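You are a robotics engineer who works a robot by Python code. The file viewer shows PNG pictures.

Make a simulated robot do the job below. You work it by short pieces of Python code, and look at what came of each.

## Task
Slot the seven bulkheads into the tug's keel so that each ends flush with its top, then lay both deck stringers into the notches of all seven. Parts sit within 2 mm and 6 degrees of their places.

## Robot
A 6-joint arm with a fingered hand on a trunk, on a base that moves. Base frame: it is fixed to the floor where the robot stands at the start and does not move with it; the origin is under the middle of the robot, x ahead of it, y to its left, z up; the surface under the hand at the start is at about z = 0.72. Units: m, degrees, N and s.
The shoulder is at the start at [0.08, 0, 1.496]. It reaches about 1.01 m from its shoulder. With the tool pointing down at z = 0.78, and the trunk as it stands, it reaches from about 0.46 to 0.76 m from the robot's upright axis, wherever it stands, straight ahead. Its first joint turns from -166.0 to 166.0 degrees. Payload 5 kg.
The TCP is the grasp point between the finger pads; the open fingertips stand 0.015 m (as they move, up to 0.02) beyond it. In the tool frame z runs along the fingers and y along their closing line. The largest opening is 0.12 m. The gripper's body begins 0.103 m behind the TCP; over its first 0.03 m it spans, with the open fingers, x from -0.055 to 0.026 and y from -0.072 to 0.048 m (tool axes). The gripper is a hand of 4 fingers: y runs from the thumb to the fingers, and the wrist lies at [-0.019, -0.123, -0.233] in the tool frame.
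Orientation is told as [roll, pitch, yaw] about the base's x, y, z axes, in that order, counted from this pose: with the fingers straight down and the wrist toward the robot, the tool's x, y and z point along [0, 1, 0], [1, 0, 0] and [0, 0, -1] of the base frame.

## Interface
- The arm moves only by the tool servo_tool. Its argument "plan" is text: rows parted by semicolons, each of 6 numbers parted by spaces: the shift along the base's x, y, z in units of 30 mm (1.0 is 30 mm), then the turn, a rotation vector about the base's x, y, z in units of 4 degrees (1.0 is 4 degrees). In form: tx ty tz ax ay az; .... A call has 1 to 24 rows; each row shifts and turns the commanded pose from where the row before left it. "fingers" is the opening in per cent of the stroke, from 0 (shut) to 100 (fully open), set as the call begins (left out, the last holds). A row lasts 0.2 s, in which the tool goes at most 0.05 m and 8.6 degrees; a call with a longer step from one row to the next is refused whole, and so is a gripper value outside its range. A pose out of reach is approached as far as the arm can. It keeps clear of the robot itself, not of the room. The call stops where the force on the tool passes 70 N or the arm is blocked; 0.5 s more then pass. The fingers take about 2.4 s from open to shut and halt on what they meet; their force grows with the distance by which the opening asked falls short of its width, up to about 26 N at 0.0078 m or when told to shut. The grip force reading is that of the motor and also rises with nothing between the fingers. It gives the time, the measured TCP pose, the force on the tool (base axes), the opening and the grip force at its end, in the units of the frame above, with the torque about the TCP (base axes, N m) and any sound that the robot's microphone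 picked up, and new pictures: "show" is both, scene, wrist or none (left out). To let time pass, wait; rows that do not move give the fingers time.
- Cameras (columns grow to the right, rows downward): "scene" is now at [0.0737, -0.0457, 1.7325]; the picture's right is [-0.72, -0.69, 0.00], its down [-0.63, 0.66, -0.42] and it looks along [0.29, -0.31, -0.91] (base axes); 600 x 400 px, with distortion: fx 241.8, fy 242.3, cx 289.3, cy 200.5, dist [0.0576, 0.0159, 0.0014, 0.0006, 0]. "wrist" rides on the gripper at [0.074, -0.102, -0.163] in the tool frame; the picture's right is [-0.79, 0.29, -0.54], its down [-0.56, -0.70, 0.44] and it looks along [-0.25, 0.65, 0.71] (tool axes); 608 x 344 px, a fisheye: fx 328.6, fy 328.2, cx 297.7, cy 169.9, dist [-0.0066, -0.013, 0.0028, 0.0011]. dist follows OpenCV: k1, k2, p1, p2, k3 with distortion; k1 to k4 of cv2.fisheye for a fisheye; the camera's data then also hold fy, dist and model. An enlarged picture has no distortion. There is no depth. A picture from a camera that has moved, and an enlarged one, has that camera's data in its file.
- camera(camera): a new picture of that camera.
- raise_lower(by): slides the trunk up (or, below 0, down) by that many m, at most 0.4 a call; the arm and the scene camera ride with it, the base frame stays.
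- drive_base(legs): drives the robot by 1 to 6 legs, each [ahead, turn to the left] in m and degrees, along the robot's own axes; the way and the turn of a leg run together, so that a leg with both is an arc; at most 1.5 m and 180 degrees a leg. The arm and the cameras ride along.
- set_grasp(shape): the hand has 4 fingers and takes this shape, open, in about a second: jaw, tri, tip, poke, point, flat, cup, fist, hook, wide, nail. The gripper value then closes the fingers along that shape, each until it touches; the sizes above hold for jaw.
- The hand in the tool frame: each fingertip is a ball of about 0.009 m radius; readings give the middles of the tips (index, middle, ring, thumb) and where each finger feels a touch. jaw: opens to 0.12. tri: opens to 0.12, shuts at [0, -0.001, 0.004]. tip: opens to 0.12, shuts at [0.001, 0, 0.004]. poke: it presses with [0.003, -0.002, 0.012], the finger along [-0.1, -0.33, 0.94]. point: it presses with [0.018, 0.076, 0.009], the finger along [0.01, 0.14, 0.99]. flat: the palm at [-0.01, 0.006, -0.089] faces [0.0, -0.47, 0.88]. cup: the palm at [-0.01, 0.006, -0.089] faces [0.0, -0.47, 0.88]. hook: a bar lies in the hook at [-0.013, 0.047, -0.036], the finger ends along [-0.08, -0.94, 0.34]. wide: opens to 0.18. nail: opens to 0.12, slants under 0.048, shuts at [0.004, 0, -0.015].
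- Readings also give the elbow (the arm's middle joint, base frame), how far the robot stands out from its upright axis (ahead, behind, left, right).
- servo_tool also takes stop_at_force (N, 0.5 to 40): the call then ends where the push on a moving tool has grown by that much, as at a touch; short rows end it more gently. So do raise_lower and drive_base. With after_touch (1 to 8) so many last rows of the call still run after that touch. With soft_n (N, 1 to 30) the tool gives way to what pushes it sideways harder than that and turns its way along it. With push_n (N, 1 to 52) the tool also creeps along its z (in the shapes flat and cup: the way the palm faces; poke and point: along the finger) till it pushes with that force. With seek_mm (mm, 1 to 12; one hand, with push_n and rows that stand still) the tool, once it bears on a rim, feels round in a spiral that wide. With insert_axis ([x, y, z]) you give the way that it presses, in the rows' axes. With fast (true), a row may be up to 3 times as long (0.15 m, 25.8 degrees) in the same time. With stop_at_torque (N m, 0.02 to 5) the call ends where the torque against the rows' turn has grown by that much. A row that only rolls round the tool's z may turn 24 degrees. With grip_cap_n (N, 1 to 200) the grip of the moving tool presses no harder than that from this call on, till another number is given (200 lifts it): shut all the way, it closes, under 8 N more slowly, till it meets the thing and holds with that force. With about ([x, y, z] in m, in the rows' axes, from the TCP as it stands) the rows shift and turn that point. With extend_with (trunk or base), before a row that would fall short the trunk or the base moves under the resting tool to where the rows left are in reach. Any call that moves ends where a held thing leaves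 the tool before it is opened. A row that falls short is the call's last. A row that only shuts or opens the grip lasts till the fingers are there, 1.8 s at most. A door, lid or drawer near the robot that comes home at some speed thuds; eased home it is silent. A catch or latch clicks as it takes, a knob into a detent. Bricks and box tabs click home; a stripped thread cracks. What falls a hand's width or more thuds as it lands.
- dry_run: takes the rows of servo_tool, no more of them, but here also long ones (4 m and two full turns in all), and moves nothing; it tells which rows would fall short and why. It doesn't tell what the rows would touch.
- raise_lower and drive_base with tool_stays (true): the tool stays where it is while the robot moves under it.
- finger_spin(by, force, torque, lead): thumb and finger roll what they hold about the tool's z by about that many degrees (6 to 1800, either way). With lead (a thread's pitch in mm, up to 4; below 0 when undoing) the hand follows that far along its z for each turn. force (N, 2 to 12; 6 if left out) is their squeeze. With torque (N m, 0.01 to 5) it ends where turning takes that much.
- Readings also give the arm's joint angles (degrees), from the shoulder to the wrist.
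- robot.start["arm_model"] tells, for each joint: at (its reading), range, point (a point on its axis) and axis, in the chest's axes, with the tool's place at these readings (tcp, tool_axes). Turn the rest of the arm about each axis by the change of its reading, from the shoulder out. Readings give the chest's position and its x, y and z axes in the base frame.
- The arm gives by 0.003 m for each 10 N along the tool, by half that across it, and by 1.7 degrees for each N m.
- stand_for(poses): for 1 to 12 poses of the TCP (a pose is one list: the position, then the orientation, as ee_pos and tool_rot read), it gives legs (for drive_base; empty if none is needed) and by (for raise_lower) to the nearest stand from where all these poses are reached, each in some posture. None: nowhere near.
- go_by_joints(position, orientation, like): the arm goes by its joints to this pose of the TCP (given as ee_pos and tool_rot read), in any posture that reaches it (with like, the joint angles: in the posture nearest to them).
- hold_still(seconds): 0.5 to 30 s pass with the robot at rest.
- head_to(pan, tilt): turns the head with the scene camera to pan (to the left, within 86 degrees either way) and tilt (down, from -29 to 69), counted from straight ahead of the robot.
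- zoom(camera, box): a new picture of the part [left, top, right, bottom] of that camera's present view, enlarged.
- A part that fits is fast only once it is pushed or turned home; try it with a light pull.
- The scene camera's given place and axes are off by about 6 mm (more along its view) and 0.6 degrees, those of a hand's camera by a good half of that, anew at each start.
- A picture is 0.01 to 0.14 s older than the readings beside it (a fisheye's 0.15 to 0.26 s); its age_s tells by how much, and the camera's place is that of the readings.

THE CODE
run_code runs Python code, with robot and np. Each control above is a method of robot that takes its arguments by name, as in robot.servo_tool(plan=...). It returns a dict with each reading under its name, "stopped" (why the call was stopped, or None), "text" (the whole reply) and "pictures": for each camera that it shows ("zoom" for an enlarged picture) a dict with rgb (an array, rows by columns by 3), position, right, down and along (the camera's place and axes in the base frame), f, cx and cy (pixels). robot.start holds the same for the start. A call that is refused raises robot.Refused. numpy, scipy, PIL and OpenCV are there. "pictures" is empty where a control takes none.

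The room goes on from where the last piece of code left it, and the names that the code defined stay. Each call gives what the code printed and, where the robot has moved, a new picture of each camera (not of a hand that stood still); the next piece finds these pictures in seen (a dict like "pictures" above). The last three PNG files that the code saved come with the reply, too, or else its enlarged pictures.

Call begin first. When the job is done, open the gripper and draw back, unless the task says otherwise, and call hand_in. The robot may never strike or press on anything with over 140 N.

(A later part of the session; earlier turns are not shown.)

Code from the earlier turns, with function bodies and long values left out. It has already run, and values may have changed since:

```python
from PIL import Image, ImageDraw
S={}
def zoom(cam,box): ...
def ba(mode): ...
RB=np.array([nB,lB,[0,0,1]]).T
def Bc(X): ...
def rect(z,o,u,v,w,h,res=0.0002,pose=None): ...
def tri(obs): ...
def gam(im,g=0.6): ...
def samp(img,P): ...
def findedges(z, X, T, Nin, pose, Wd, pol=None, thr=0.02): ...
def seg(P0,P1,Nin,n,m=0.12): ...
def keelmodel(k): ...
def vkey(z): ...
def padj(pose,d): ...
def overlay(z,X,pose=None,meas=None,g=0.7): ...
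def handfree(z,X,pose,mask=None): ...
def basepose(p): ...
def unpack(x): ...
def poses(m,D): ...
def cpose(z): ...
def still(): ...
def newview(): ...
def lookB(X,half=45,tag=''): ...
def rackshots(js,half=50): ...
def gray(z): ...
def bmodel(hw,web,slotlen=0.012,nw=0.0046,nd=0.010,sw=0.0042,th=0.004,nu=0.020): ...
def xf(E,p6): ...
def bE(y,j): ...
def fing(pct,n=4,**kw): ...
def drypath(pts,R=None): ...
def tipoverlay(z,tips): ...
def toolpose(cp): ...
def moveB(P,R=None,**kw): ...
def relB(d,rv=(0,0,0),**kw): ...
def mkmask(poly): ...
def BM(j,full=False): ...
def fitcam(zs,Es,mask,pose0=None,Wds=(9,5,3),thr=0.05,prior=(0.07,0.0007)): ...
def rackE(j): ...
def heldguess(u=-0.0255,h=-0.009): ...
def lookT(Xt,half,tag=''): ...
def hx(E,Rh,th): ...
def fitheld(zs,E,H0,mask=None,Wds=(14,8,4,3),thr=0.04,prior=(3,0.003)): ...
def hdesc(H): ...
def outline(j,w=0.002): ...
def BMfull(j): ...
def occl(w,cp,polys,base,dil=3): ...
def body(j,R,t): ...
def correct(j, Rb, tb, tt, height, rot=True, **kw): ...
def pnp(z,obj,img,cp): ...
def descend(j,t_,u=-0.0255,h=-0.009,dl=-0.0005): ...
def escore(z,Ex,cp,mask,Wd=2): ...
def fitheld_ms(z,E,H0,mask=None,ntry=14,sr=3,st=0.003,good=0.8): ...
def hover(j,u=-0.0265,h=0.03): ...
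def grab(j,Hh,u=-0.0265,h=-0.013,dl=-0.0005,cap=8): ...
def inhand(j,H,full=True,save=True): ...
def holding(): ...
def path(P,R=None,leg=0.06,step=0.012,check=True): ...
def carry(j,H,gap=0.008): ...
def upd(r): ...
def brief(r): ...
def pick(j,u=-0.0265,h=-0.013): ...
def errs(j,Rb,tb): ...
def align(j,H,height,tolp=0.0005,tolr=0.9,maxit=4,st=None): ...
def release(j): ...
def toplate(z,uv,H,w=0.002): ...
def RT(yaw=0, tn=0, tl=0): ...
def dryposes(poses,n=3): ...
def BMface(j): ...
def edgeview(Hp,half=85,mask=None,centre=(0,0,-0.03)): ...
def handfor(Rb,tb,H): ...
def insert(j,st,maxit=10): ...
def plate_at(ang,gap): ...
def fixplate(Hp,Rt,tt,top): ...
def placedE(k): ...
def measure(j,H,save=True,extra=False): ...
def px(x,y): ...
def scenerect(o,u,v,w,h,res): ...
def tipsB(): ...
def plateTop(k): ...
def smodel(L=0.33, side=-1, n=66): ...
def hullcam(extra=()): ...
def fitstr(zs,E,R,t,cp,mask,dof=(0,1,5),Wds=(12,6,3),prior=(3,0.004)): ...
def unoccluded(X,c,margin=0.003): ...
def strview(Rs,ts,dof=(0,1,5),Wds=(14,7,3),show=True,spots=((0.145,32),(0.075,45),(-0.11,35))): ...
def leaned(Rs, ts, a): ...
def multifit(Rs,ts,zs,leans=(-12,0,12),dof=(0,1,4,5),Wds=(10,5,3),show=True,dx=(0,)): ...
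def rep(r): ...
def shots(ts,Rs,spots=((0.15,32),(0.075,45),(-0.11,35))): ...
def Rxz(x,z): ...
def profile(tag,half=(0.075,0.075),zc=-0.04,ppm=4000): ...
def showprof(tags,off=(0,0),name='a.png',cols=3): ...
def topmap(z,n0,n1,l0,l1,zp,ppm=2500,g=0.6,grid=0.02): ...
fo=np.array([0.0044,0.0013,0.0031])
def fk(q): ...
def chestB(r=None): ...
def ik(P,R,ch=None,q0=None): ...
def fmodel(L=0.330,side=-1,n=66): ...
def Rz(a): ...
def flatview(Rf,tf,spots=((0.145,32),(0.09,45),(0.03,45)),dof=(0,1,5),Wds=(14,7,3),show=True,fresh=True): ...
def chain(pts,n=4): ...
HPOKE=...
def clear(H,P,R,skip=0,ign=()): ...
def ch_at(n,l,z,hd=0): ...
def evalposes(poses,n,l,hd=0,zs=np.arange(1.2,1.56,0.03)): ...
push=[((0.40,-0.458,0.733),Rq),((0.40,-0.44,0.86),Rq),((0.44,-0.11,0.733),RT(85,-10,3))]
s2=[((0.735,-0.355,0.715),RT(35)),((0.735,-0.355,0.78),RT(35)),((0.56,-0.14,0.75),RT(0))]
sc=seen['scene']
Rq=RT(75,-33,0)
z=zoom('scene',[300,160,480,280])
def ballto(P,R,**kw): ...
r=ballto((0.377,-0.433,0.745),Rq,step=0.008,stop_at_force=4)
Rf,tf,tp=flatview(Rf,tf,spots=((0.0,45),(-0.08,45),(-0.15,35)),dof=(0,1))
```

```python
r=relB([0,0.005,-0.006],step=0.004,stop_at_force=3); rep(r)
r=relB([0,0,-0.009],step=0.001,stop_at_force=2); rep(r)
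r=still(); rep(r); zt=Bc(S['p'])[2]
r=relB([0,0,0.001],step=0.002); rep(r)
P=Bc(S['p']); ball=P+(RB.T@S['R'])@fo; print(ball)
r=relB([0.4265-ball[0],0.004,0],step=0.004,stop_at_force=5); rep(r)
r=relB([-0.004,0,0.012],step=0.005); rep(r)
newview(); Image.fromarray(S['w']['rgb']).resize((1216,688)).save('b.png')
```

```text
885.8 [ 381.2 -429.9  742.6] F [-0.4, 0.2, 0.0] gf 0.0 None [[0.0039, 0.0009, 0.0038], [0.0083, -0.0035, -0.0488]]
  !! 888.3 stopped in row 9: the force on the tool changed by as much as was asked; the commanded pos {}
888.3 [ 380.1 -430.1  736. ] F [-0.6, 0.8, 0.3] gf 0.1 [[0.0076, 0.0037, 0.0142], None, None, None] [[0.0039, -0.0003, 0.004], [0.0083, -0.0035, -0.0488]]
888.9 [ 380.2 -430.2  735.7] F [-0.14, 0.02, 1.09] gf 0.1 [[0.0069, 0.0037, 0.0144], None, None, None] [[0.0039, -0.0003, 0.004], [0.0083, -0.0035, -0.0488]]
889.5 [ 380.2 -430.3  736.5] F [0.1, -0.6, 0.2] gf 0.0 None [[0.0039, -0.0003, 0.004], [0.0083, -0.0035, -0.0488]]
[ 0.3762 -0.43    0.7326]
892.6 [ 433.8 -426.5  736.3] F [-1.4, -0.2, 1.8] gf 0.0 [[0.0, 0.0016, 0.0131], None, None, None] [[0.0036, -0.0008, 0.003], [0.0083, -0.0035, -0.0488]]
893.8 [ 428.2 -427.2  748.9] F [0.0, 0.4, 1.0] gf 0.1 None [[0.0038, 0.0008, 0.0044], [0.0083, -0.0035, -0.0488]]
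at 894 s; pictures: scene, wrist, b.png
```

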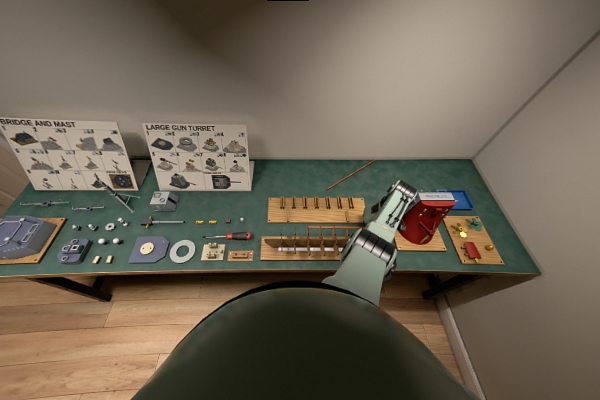

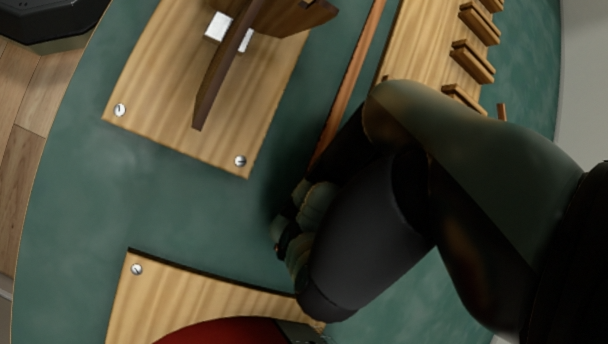

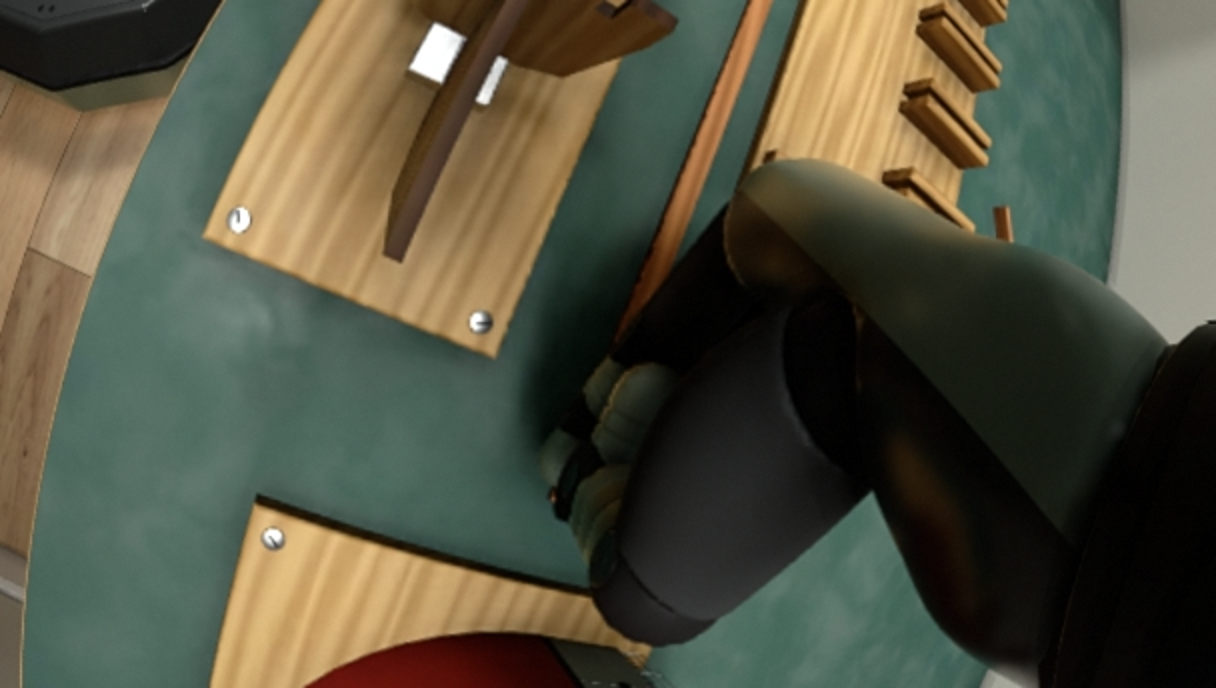

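```python
r=ballto((0.445,-0.385,0.83),Rq,step=0.012); 
newview()
Image.fromarray(topmap(S['w'],0.36,0.49,-0.50,-0.08,0.7244,ppm=3500,grid=0.01)).save('b.png')
Rf=Rz(0.5); tf=np.array([0.438,-0.282,0.7244])
Rf,tf,tp=flatview(Rf,tf,spots=((0.11,45),(-0.03,45),(-0.15,35)),Wds=(25,14,7,3),fresh=False)
print('ends',(tf+Rf[:,1]*0.165).round(4),(tf-Rf[:,1]*0.165).round(4))
```

```text
897.0 (86, 0.77) tf [ 441.5 -281.2  724.4] roll,pitch,yaw [ 0.   0.  -0.8] tips [[3.8, -104.7, 105.8], [-1.3, -78.3, 150.6]] F [0.1, -0.05, 0.0] touch None
ends [ 0.4438 -0.1162  0.7244] [ 0.4391 -0.4461  0.7244]
at 897 s; pictures: scene, wrist, b.png, a.png
```

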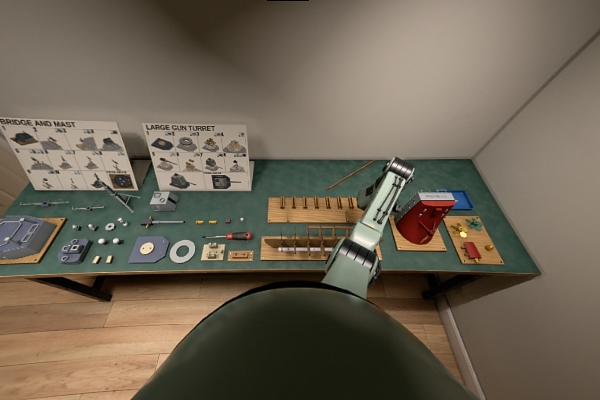

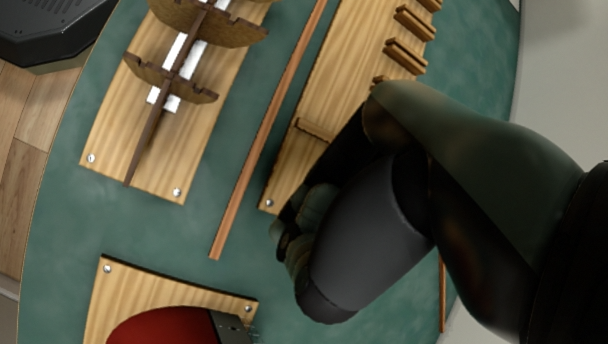

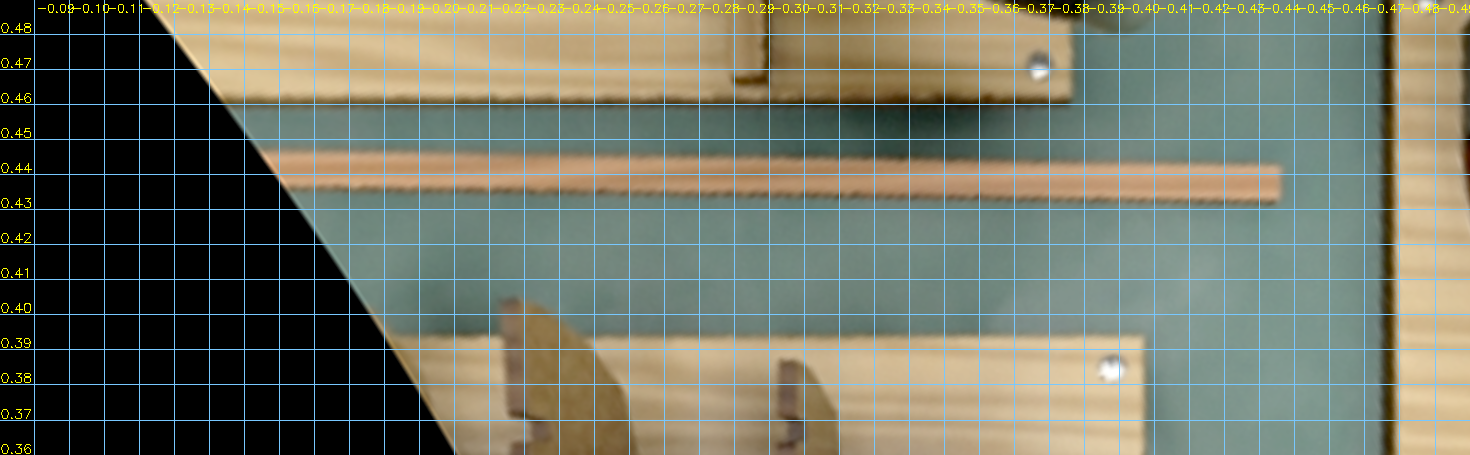

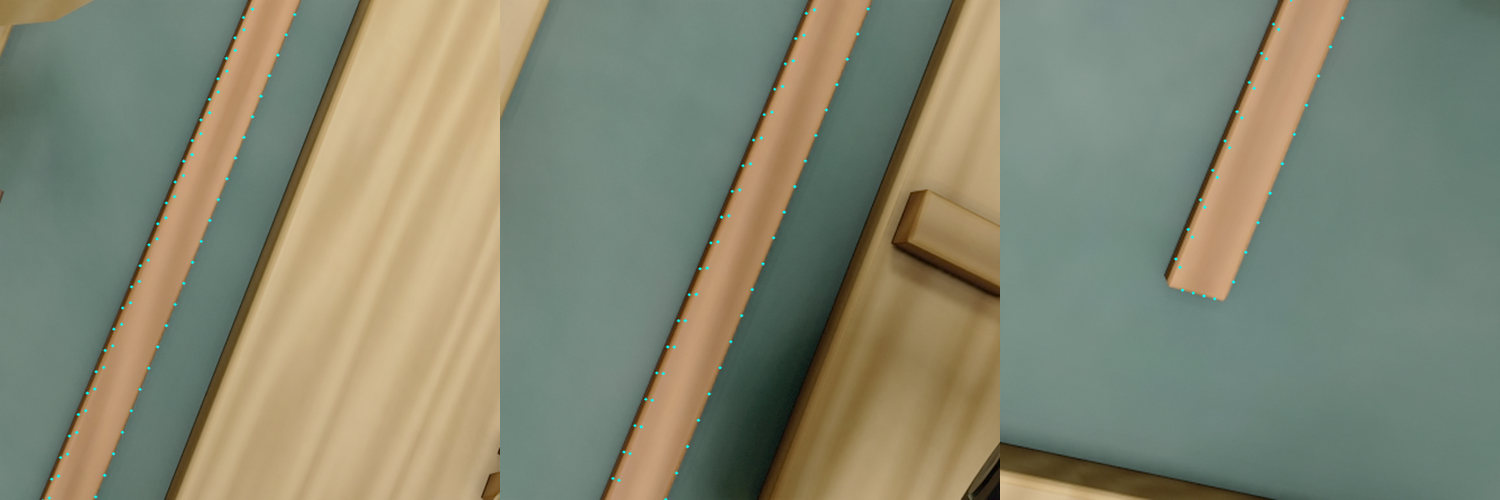

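```python
for R,nm in ((RT(86,-33,0),'86,-33,0'),(RT(86,-33,-3),'86,-33,-3'),(RT(83,-33,-2),'83,-33,-2'),(RT(88,-15,2),'88,-15,2')):
    print(nm,[(round(c[0]*1000,1),c[1],c[2]) for c in [clear(HPOKE,np.array(P)-R@fo,R,skip=2,ign=('mat',)) for P in [(0.439,-0.459,0.76),(0.439,-0.459,0.7320),(0.439,-0.42,0.732),(0.44,-0.38,0.732),(0.44,-0.34,0.732),(0.442,-0.2,0.732),(0.445,-0.11,0.732)]]])
Rq=RT(85,-33,-2)
r=ballto((0.439,-0.43,0.78),Rq,step=0.012,stop_at_force=5); rep(r)
r=ballto((0.439,-0.459,0.745),Rq,step=0.006,stop_at_force=3); rep(r); print(r['joint angles'])
newview(); print(tipsB()[0]); Image.fromarray(S['w']['rgb']).resize((1216,688)).save('b.png')
```

```text
86,-33,0 [(np.float64(9.0), 'frig', 43), (np.float64(9.0), 'frig', 43), (np.float64(7.5), 'rboard', 19), (np.float64(7.4), 'rboard', 19), (np.float64(2.7), 'rest1', 19), (np.float64(7.3), 'rboard', 19), (np.float64(7.3), 'rboard', 19)]
86,-33,-3 [(np.float64(8.8), 'frig', 43), (np.float64(8.8), 'frig', 43), (np.float64(8.7), 'rboard', 19), (np.float64(8.5), 'rboard', 19), (np.float64(4.5), 'rest1', 19), (np.float64(8.2), 'rboard', 19), (np.float64(8.1), 'rboard', 19)]
83,-33,-2 [(np.float64(9.0), 'frig', 43), (np.float64(9.0), 'frig', 43), (np.float64(8.6), 'rboard', 19), (np.float64(8.5), 'rboard', 19), (np.float64(3.5), 'rest1', 19), (np.float64(8.4), 'rboard', 19), (np.float64(8.4), 'rboard', 19)]
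88,-15,2 [(np.float64(-20.6), 'frig', 61), (np.float64(-30.3), 'frig', 62), (np.float64(-1.7), 'frig', 71), (np.float64(16.1), 'rboard', 2), (np.float64(16.1), 'rboard', 2), (np.float64(14.5), 'rboard', 2), (np.float64(12.2), 'rboard', 2)]
900.3 [ 441.  -428.5  782.6] F [-0.1, 0.4, -0.3] gf 0.1 None [[0.0042, -0.0001, 0.0032], [0.0083, -0.0035, -0.0488]]
  !! 901.7  {'out of reach, approached as far as the arm can': 'row 4 (row 4: the arm is stretched; short by 0.004 m and 0.0 degrees)'}
901.7 [ 441.3 -441.3  767.5] F [0.1, -0.3, -0.2] gf 0.0 None [[0.0042, -0.0001, 0.0032], [0.0083, -0.0035, -0.0488]]
[35.9, 54.6, 0.0, 10.0, 6.6, -63.2, -126.0]
[ 0.4364 -0.4425  0.7649]
at 902 s; pictures: scene, wrist, b.png
```

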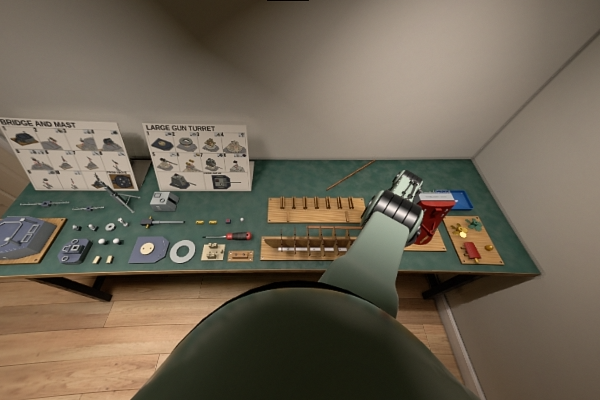

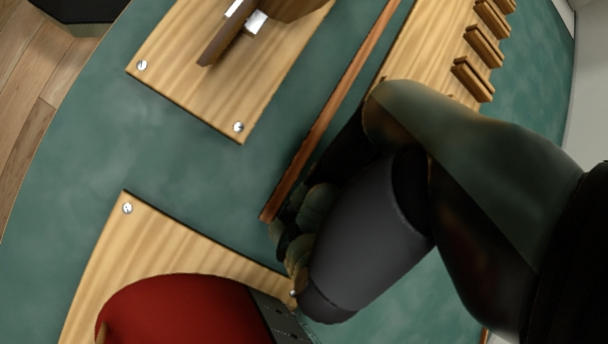

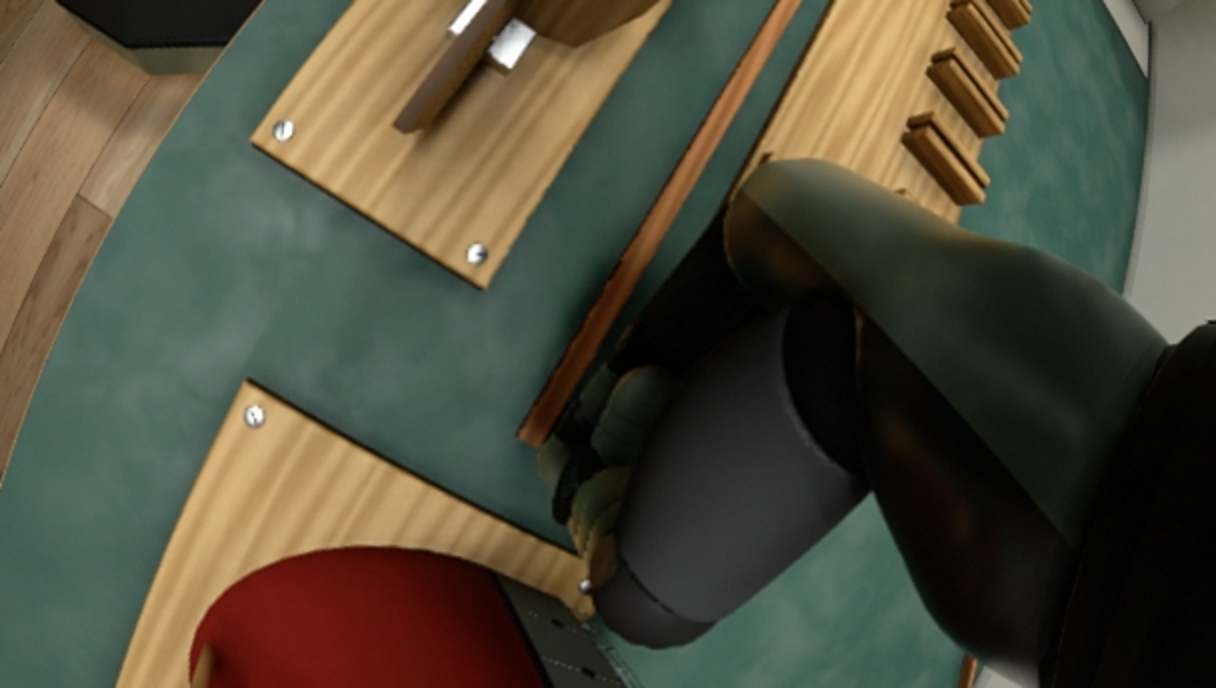

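```python
r=ballto((0.438,-0.43,0.78),Rq,step=0.006)
r=upd(robot.raise_lower(by=-0.08,tool_stays=True)); print(brief(r),r['chest position'],r['joint angles'])
print(ik(np.array((0.439,-0.459,0.732))-Rq@fo,Rq))
r=ballto((0.439,-0.455,0.755),Rq,step=0.006,stop_at_force=3); rep(r)
r=ballto((0.439,-0.459,0.742),Rq,step=0.004,stop_at_force=3); rep(r); print(r['joint angles'])
newview(); print(tipsB()[0]); Image.fromarray(S['w']['rgb']).resize((1216,688)).save('b.png')
```

```text
t=905.1 B=[ 441.7 -428.9  785.9] rot=[-5.2, 32.7, 74.2] F=[0.0, -0.6, -0.5] M=[0.0, 0.03, -0.03] w=0.0 gf=0.1 [-0.1589, -0.0073, 1.3372] [35.1, 40.9, 0.0, 54.4, 5.9, -93.7, -122.3]
(array([  37.,   47.,    0.,   33.,    6.,  -80., -126.]), 0.0, 31, array([[-0.0754, -0.0349,  1.4423],
       [-0.0754, -0.0349,  1.3373],
       [-0.0042, -0.0899,  1.2548],
       [ 0.1829, -0.2343,  1.0907],
       [ 0.263 , -0.2962,  1.0353],
       [ 0.4437, -0.4356,  0.9988],
       [ 0.4493, -0.4309,  0.9292]]))
907.2 [ 445.  -454.6  757.8] F [-0.6, -0.2, -0.2] gf 0.0 None [[0.0042, -0.0001, 0.0032], [0.0083, -0.0035, -0.0488]]
908.4 [ 443.  -459.2  745.1] F [0.7, 1.0, 0.4] gf 0.2 None [[0.0042, -0.0001, 0.0032], [0.0083, -0.0035, -0.0488]]
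[37.1, 46.5, 0.0, 36.9, 6.0, -82.1, -125.5]
[ 0.4371 -0.4597  0.7417]
at 909 s; pictures: scene, wrist, b.png
```

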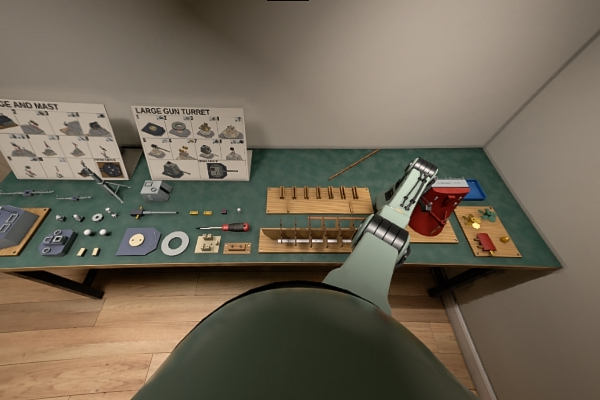

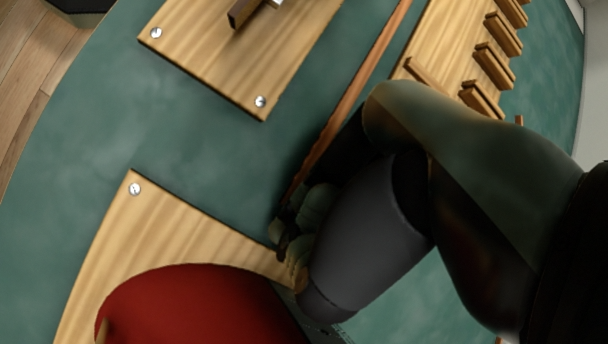

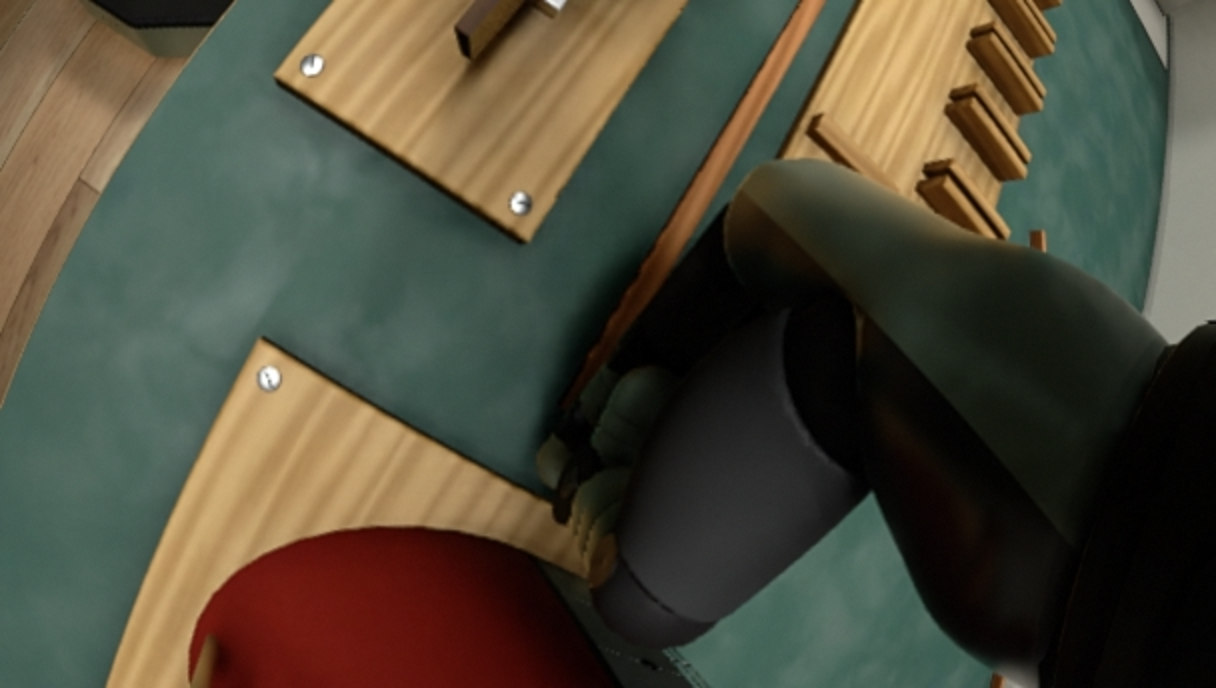

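```python
r=relB([0.002,0.001,-0.005],step=0.003,stop_at_force=3); rep(r)
r=relB([0,0,-0.008],step=0.001,stop_at_force=2); rep(r)
r=still(); rep(r)
r=relB([0,0,0.001],step=0.002); rep(r)
r=relB([0.001,0.075,0],step=0.005,stop_at_force=5); rep(r)
Rf,tf,tp=flatview(Rf,tf+[0,0.068,0],spots=((0.06,45),(-0.03,45),(-0.11,35)),Wds=(20,10,5,3),dof=(0,5))
print(tipsB()[0],'ends',(tf+Rf[:,1]*0.165).round(4),(tf-Rf[:,1]*0.165).round(4))
z=zoom('scene',[240,170,420,270]); Image.fromarray(z['rgb']).resize((1200,int(1200*z['rgb'].shape[0]/z['rgb'].shape[1]))).save('c.png')
```

```text
909.7 [ 444.1 -457.7  741.9] F [-0.6, 0.8, 0.2] gf 0.1 None [[0.0042, -0.0001, 0.0032], [0.0083, -0.0035, -0.0488]]
  !! 912.0 stopped in row 8: the force on the tool changed by as much as was asked; the commanded pos {}
912.0 [ 445.5 -458.4  734.7] F [-0.4, 0.4, 2.2] gf 0.0 [[0.0064, 0.005, 0.0139], None, None, None] [[0.0033, 0.0003, 0.0043], [0.0083, -0.0035, -0.0488]]
912.5 [ 445.5 -458.4  734.8] F [-0.48, 0.46, 2.56] gf 0.1 [[0.0065, 0.0045, 0.0138], None, None, None] [[0.0044, 0.0013, 0.0044], [0.0083, -0.0035, -0.0488]]
912.8 [ 445.5 -458.5  735.1] F [-0.7, 0.2, 2.4] gf 0.0 [[0.0069, 0.0038, 0.0142], None, None, None] [[0.0044, 0.0013, 0.0044], [0.0083, -0.0035, -0.0488]]
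916.5 [ 446.6 -382.1  735.5] F [-0.6, -0.9, 4.1] gf 0.0 [[0.0078, 0.0102, 0.0075], None, None, None] [[0.0044, 0.001, 0.0029], [0.0083, -0.0035, -0.0488]]
917.1 (49, 1.06) tf [ 442.1 -213.2  724.4] roll,pitch,yaw [ 0.   0.  -1.2] tips [[2.4, -172.5, 6.8], [-4.8, -146.7, 53.0]] F [-0.18, -0.33, 0.84] touch [[0.0076, 0.0097, 0.0061], None, None, None]
[ 0.4409 -0.3857  0.7312] ends [ 0.4455 -0.0482  0.7244] [ 0.4386 -0.3781  0.7244]
at 917 s; pictures: scene, wrist, a.png, c.png
```

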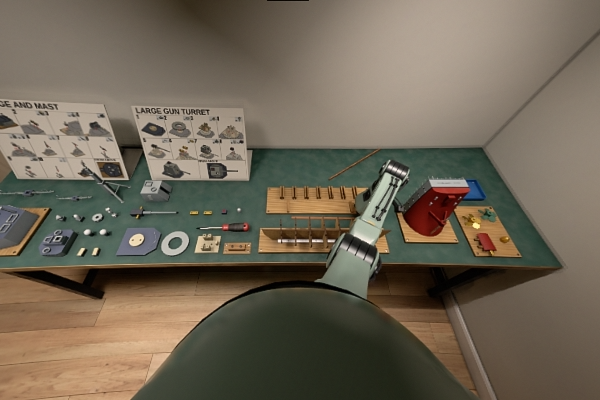

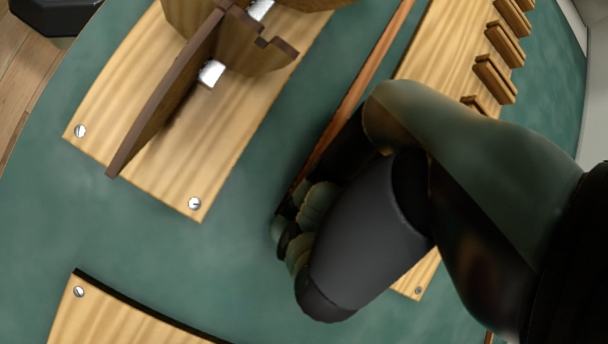

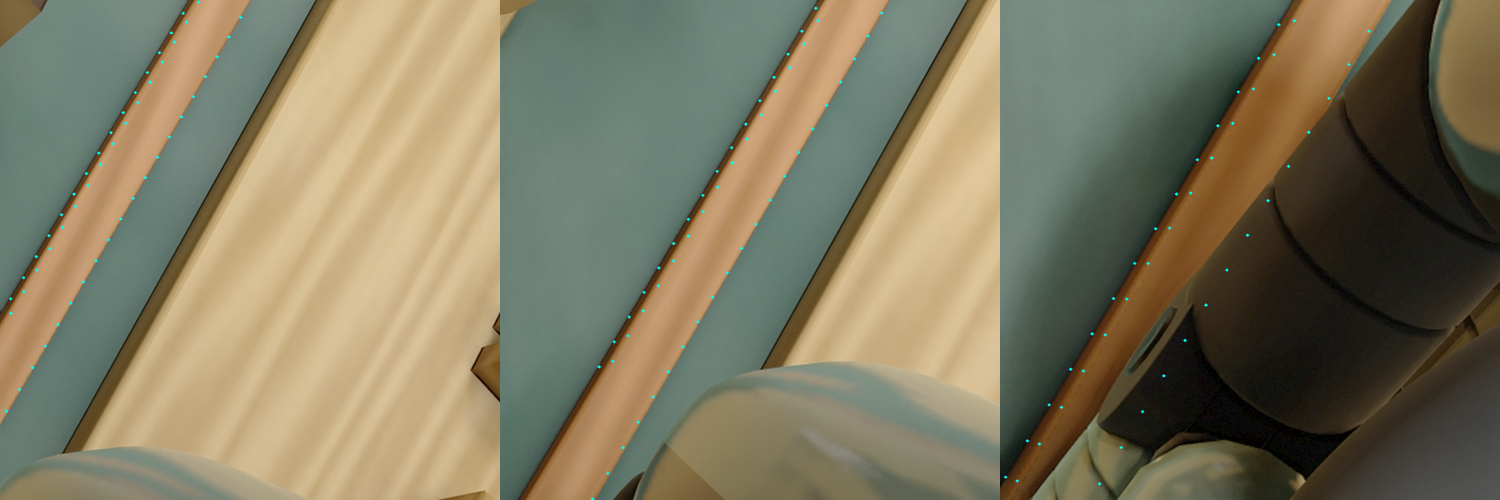

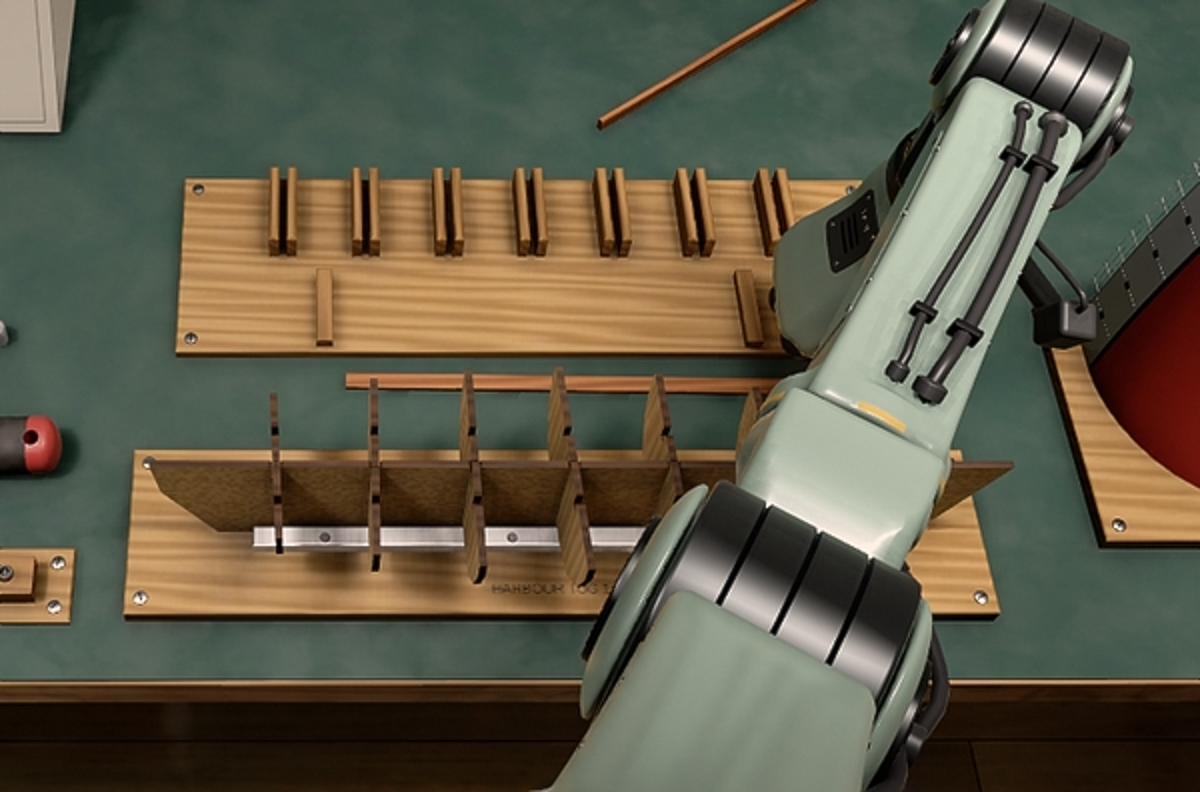

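```python
Rq2=RT(86,-18,1)
for P in [(0.441,-0.39,0.74),(0.445,-0.3,0.732),(0.447,-0.2,0.732),(0.448,-0.1,0.732)]: print(ik(np.array(P)-Rq2@fo,Rq2)[:3],clear(HPOKE,np.array(P)-Rq2@fo,Rq2,skip=2,ign=('mat',)))
r=relB([0,-0.005,0.008],step=0.004)
r=ballto((0.4425,-0.391,0.742),Rq2,step=0.004,astep=2,stop_at_force=4); rep(r)
newview(); b=tipsB()[0]; print(b)
r=relB([0.4405-b[0],0,-(b[2]-0.7365)],step=0.003,stop_at_force=3); rep(r)
r=relB([0,0,-0.008],step=0.001,stop_at_force=2); rep(r)
r=relB([0,0,0.0015],step=0.002); rep(r)
r=relB([0.007,0.11,0],step=0.005,stop_at_force=6); rep(r)
Rf,tf,tp=flatview(Rz(0),tf+[0.003,0.105,0],spots=((0.15,45),(0.03,45),(-0.09,45)),Wds=(25,12,6,3),dof=(0,1,5))
print(tipsB()[0],'ends',(tf+Rf[:,1]*0.165).round(4),(tf-Rf[:,1]*0.165).round(4))
z=zoom('scene',[220,170,400,270]); Image.fromarray(z['rgb']).resize((1200,int(1200*z['rgb'].shape[0]/z['rgb'].shape[1]))).save('c.png')
```

```text
(array([  36.,   54.,    0.,   22.,   16.,  -86., -125.]), 0.0, 20) (np.float64(0.02036617749502452), 'rboard', 2)
(array([  29.,   39.,    0.,   50.,   17.,  -96., -115.]), 0.0, 19) (np.float64(0.01192723618800502), 'rboard', 2)
(array([  21.,   30.,    0.,   64.,   18., -100., -105.]), 0.0, 15) (np.float64(0.010447739932118888), 'rboard', 2)
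(array([ 11.,  26.,   0.,  72.,  19., -99., -95.]), 0.0, 16) (np.float64(0.009743014139142659), 'rboard', 2)
920.1 [ 448.8 -391.5  746.9] F [-0.5, 0.1, 0.0] gf 0.0 None [[0.0041, -0.0007, 0.0034], [0.0083, -0.0035, -0.0488]]
[ 0.4421 -0.3922  0.7426]
921.9 [ 444.6 -391.2  741. ] F [0.3, -0.5, 0.1] gf 0.0 None [[0.0041, -0.0007, 0.0034], [0.0083, -0.0035, -0.0488]]
  !! 924.5 stopped in row 8: the force on the tool changed by as much as was asked; the commanded pos {}
924.5 [ 446.  -388.4  734.3] F [-0.1, -0.5, 0.6] gf 0.0 [[0.0072, 0.0046, 0.0134], None, None, None] [[0.0041, -0.0007, 0.0034], [0.0083, -0.0035, -0.0488]]
925.4 [ 445.6 -390.9  734.9] F [-0.2, -0.3, 0.0] gf 0.0 [[0.0082, 0.0033, 0.0144], None, None, None] [[0.004, 0.0011, 0.0037], [0.0083, -0.0035, -0.0488]]
930.5 [ 451.9 -276.9  737.2] F [0.8, 1.1, 0.2] gf 0.1 None [[0.0044, -0.0007, 0.0028], [0.008, -0.0031, -0.0494]]
931.0 (104, 0.94) tf [ 445.2 -108.2  724.4] roll,pitch,yaw [ 0.   0.  -0.4] tips [[2.0, -170.5, 9.3], [-0.7, -156.5, 59.7]] F [0.13, -0.01, 0.12] touch None
[ 0.4461 -0.2787  0.7337] ends [0.4462 0.0568 0.7244] [ 0.4442 -0.2732  0.7244]
at 931 s; pictures: scene, wrist, a.png, c.png
```

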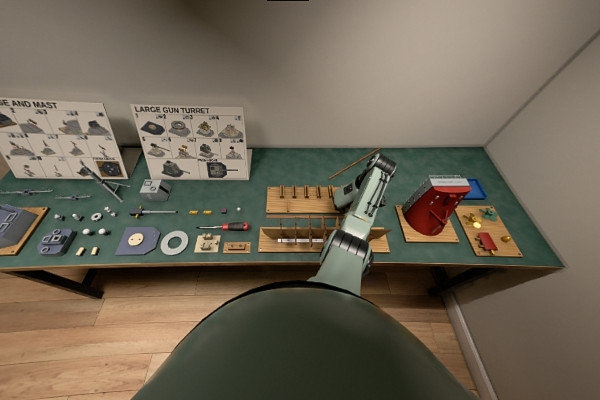

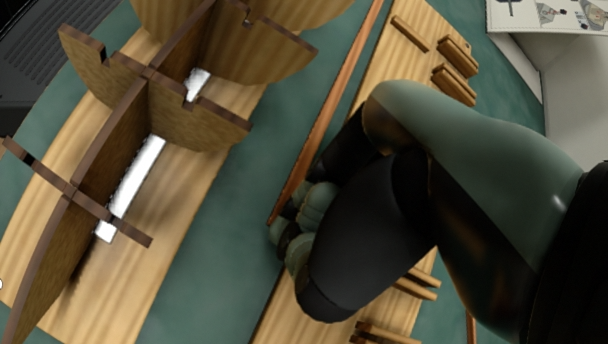

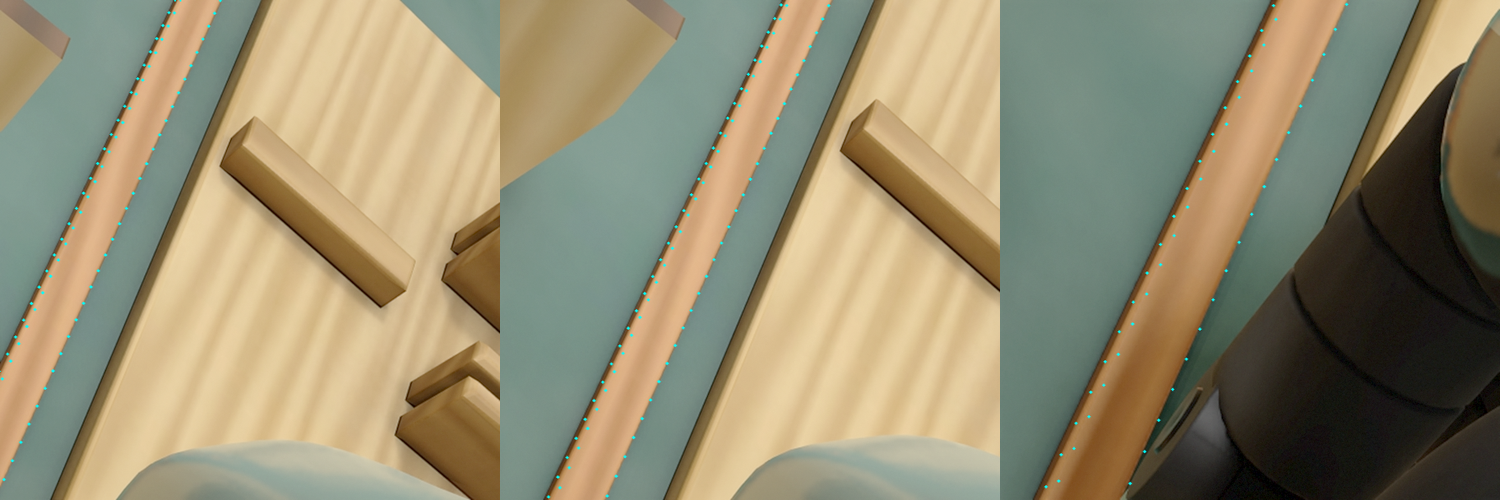

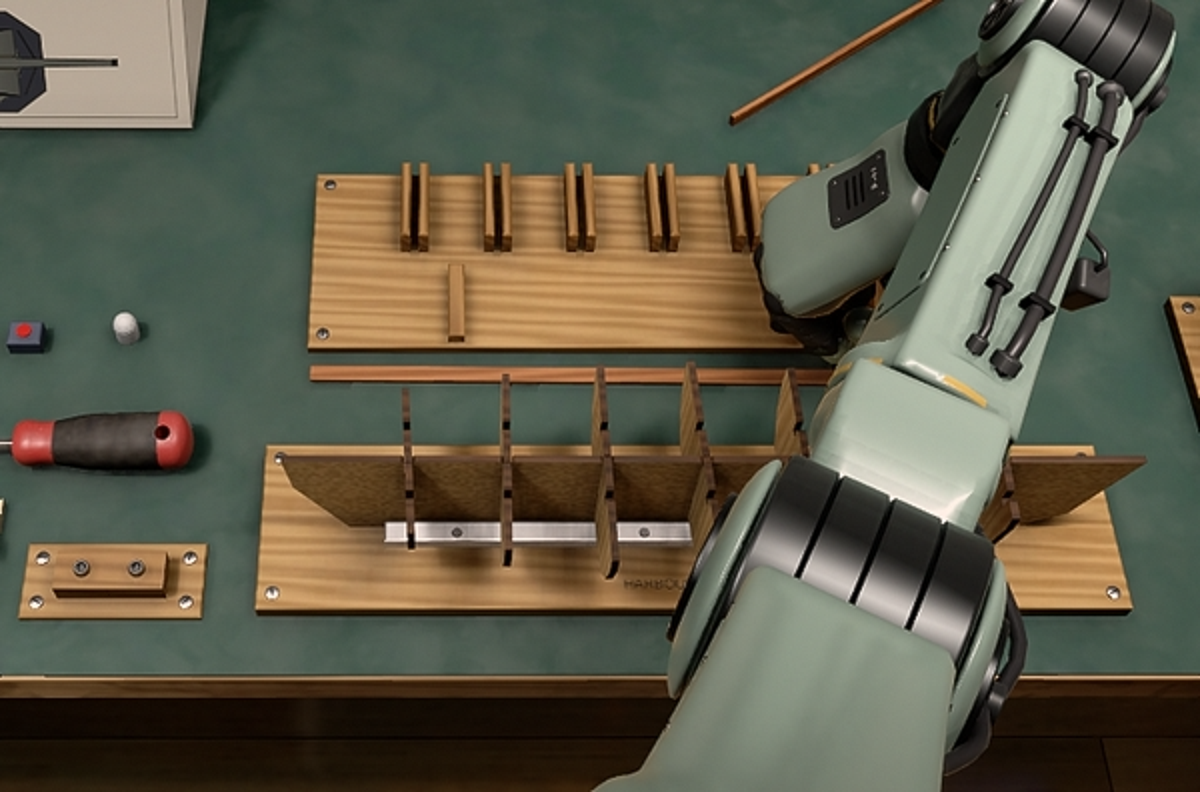

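```python
r=relB([0,-0.002,-0.002],step=0.002); rep(r)
r=relB([0.003,0.09,0],step=0.005,stop_at_force=6); rep(r)
Rf,tf,tp=flatview(Rz(0),tf+[0.001,0.087,0],spots=((0.06,45),(-0.05,45),(-0.12,35)),Wds=(25,12,6,3),dof=(0,5))
print(tipsB()[0],'ends',(tf+Rf[:,1]*0.165).round(4),(tf-Rf[:,1]*0.165).round(4))
z=zoom('scene',[190,170,370,270]); Image.fromarray(z['rgb']).resize((1200,int(1200*z['rgb'].shape[0]/z['rgb'].shape[1]))).save('c.png')
```

```text
931.8 [ 450.7 -280.7  734.1] F [0.2, -0.2, 0.6] gf 0.1 [[0.0079, 0.0049, 0.0077], None, None, None] [[0.0039, -0.0024, 0.004], [0.008, -0.0031, -0.0494]]
936.1 [ 454.3 -192.6  734.5] F [1.1, -1.0, 3.8] gf 0.1 [[0.0071, 0.0046, 0.0131], None, None, None] [[0.0032, 0.0027, 0.0038], [0.008, -0.0031, -0.0494]]
936.6 (70, 0.87) tf [445.8 -21.2 724.4] roll,pitch,yaw [0.  0.  0.2] tips [[2.1, -170.8, 6.1], [-1.0, -156.6, 57.0]] F [1.13, 0.08, 2.32] touch [[0.0085, 0.0025, 0.0139], None, None, None]
[ 0.4486 -0.1919  0.7305] ends [0.4451 0.1438 0.7244] [ 0.4465 -0.1862  0.7244]
at 937 s; pictures: scene, wrist, a.png, c.png
```

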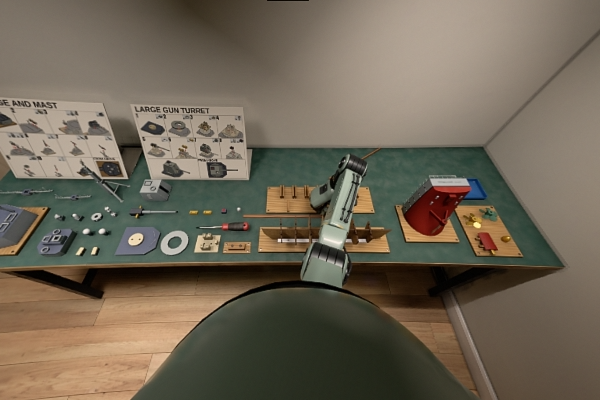

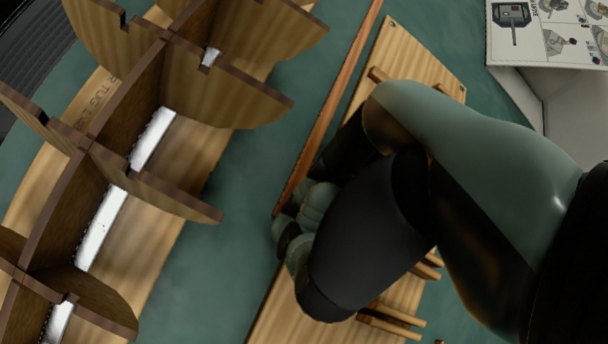

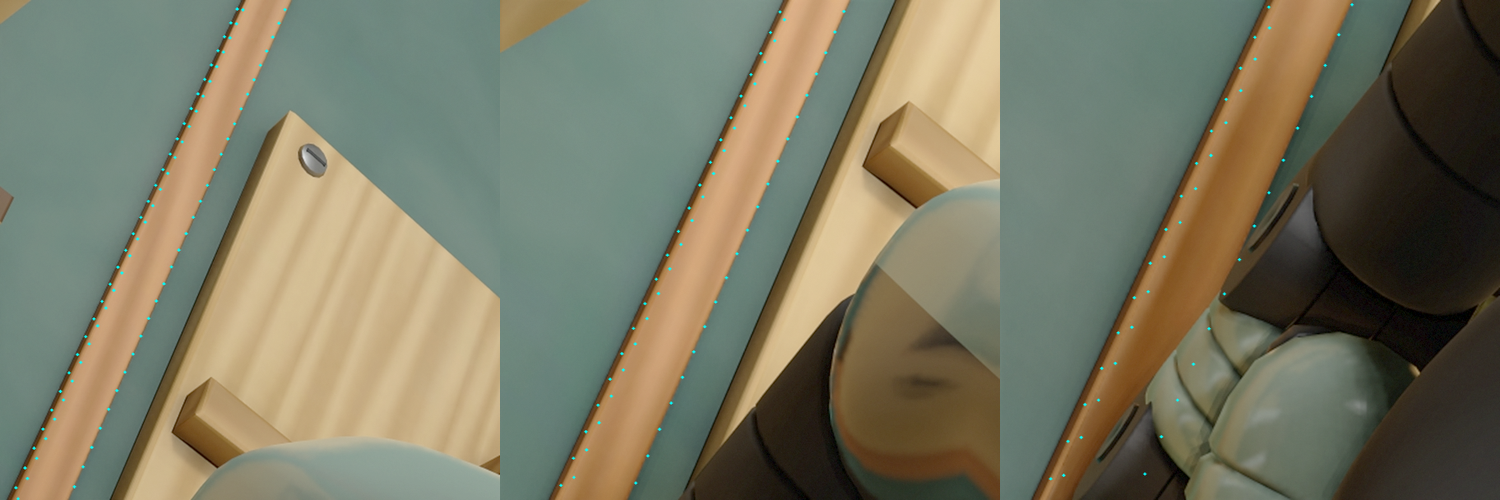

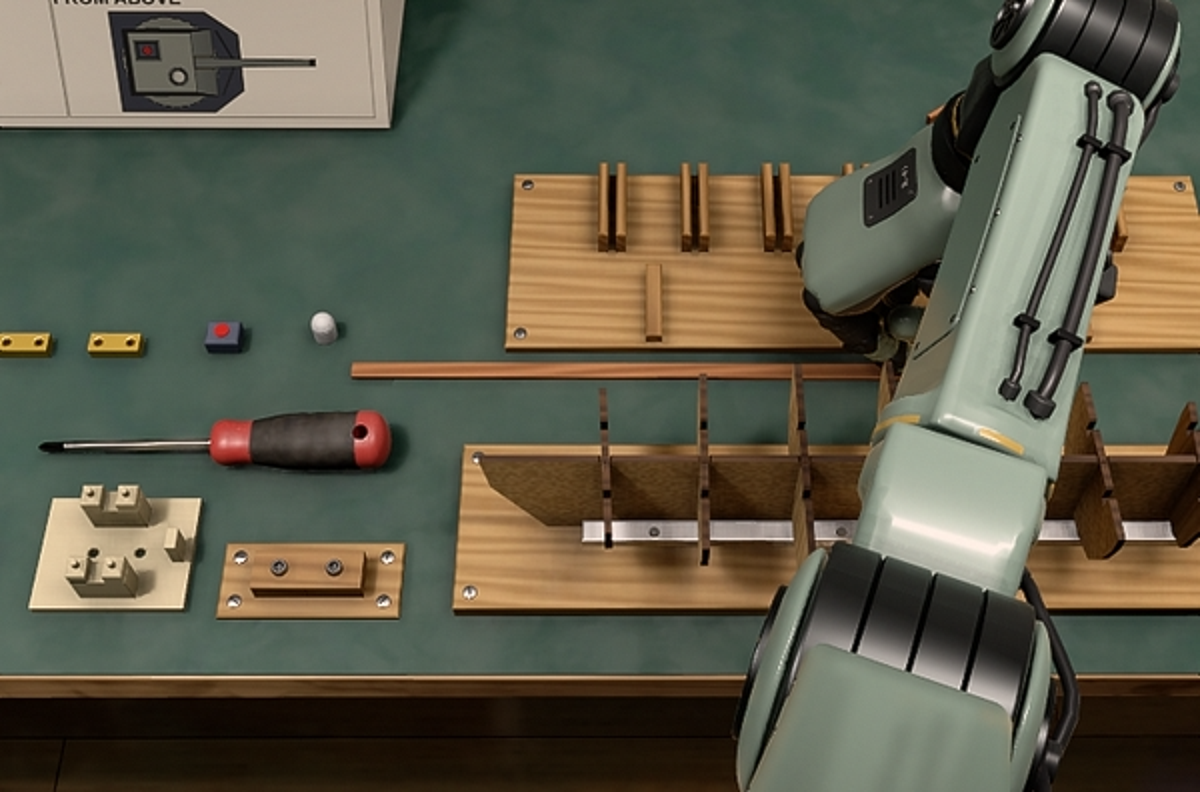

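```python
r=relB([0.0015,0.05,0.0005],step=0.005,stop_at_force=6); rep(r)
z=zoom('scene',[190,190,290,245]); Image.fromarray(z['rgb']).resize((1000,int(1000*z['rgb'].shape[0]/z['rgb'].shape[1]))).save('b.png')
Rf,tf,tp=flatview(Rz(0),tf+[0.001,0.05,0],spots=((0.06,45),(-0.05,45),(-0.12,35)),Wds=(25,12,6,3),dof=(0,5),show=False)
le=tf+Rf[:,1]*0.165; print(le)
if le[0]<0.447:
    r=relB([0.001,0.046,0],step=0.005,stop_at_force=6); rep(r)
    r=relB([-0.003,-0.008,0.015],step=0.005); r=relB([0.0,0,0.06],step=0.015); r=upd(robot.raise_lower(by=0.1))
    z=zoom('scene',[190,190,330,260]); Image.fromarray(z['rgb']).resize((1200,int(1200*z['rgb'].shape[0]/z['rgb'].shape[1]))).save('c.png')
```

```text
939.2 [ 457.9 -140.7  733.8] F [-0.6, -0.1, 2.7] gf 0.0 [[0.0072, 0.0061, 0.0132], None, None, None] [[0.0038, 0.0009, 0.0039], [0.0083, -0.0042, -0.0485]]
939.7 (80, 1.21) tf [449.   28.8 724.4] roll,pitch,yaw [ 0.   0.  -0.1] tips [[3.6, -168.6, 5.6], [-0.4, -156.9, 57.0]] F [-0.51, -1.19, 3.55] touch [[0.0071, 0.0048, 0.0138], None, None, None]
[0.4492 0.1938 0.7244]
at 940 s; pictures: scene, wrist, b.png
```

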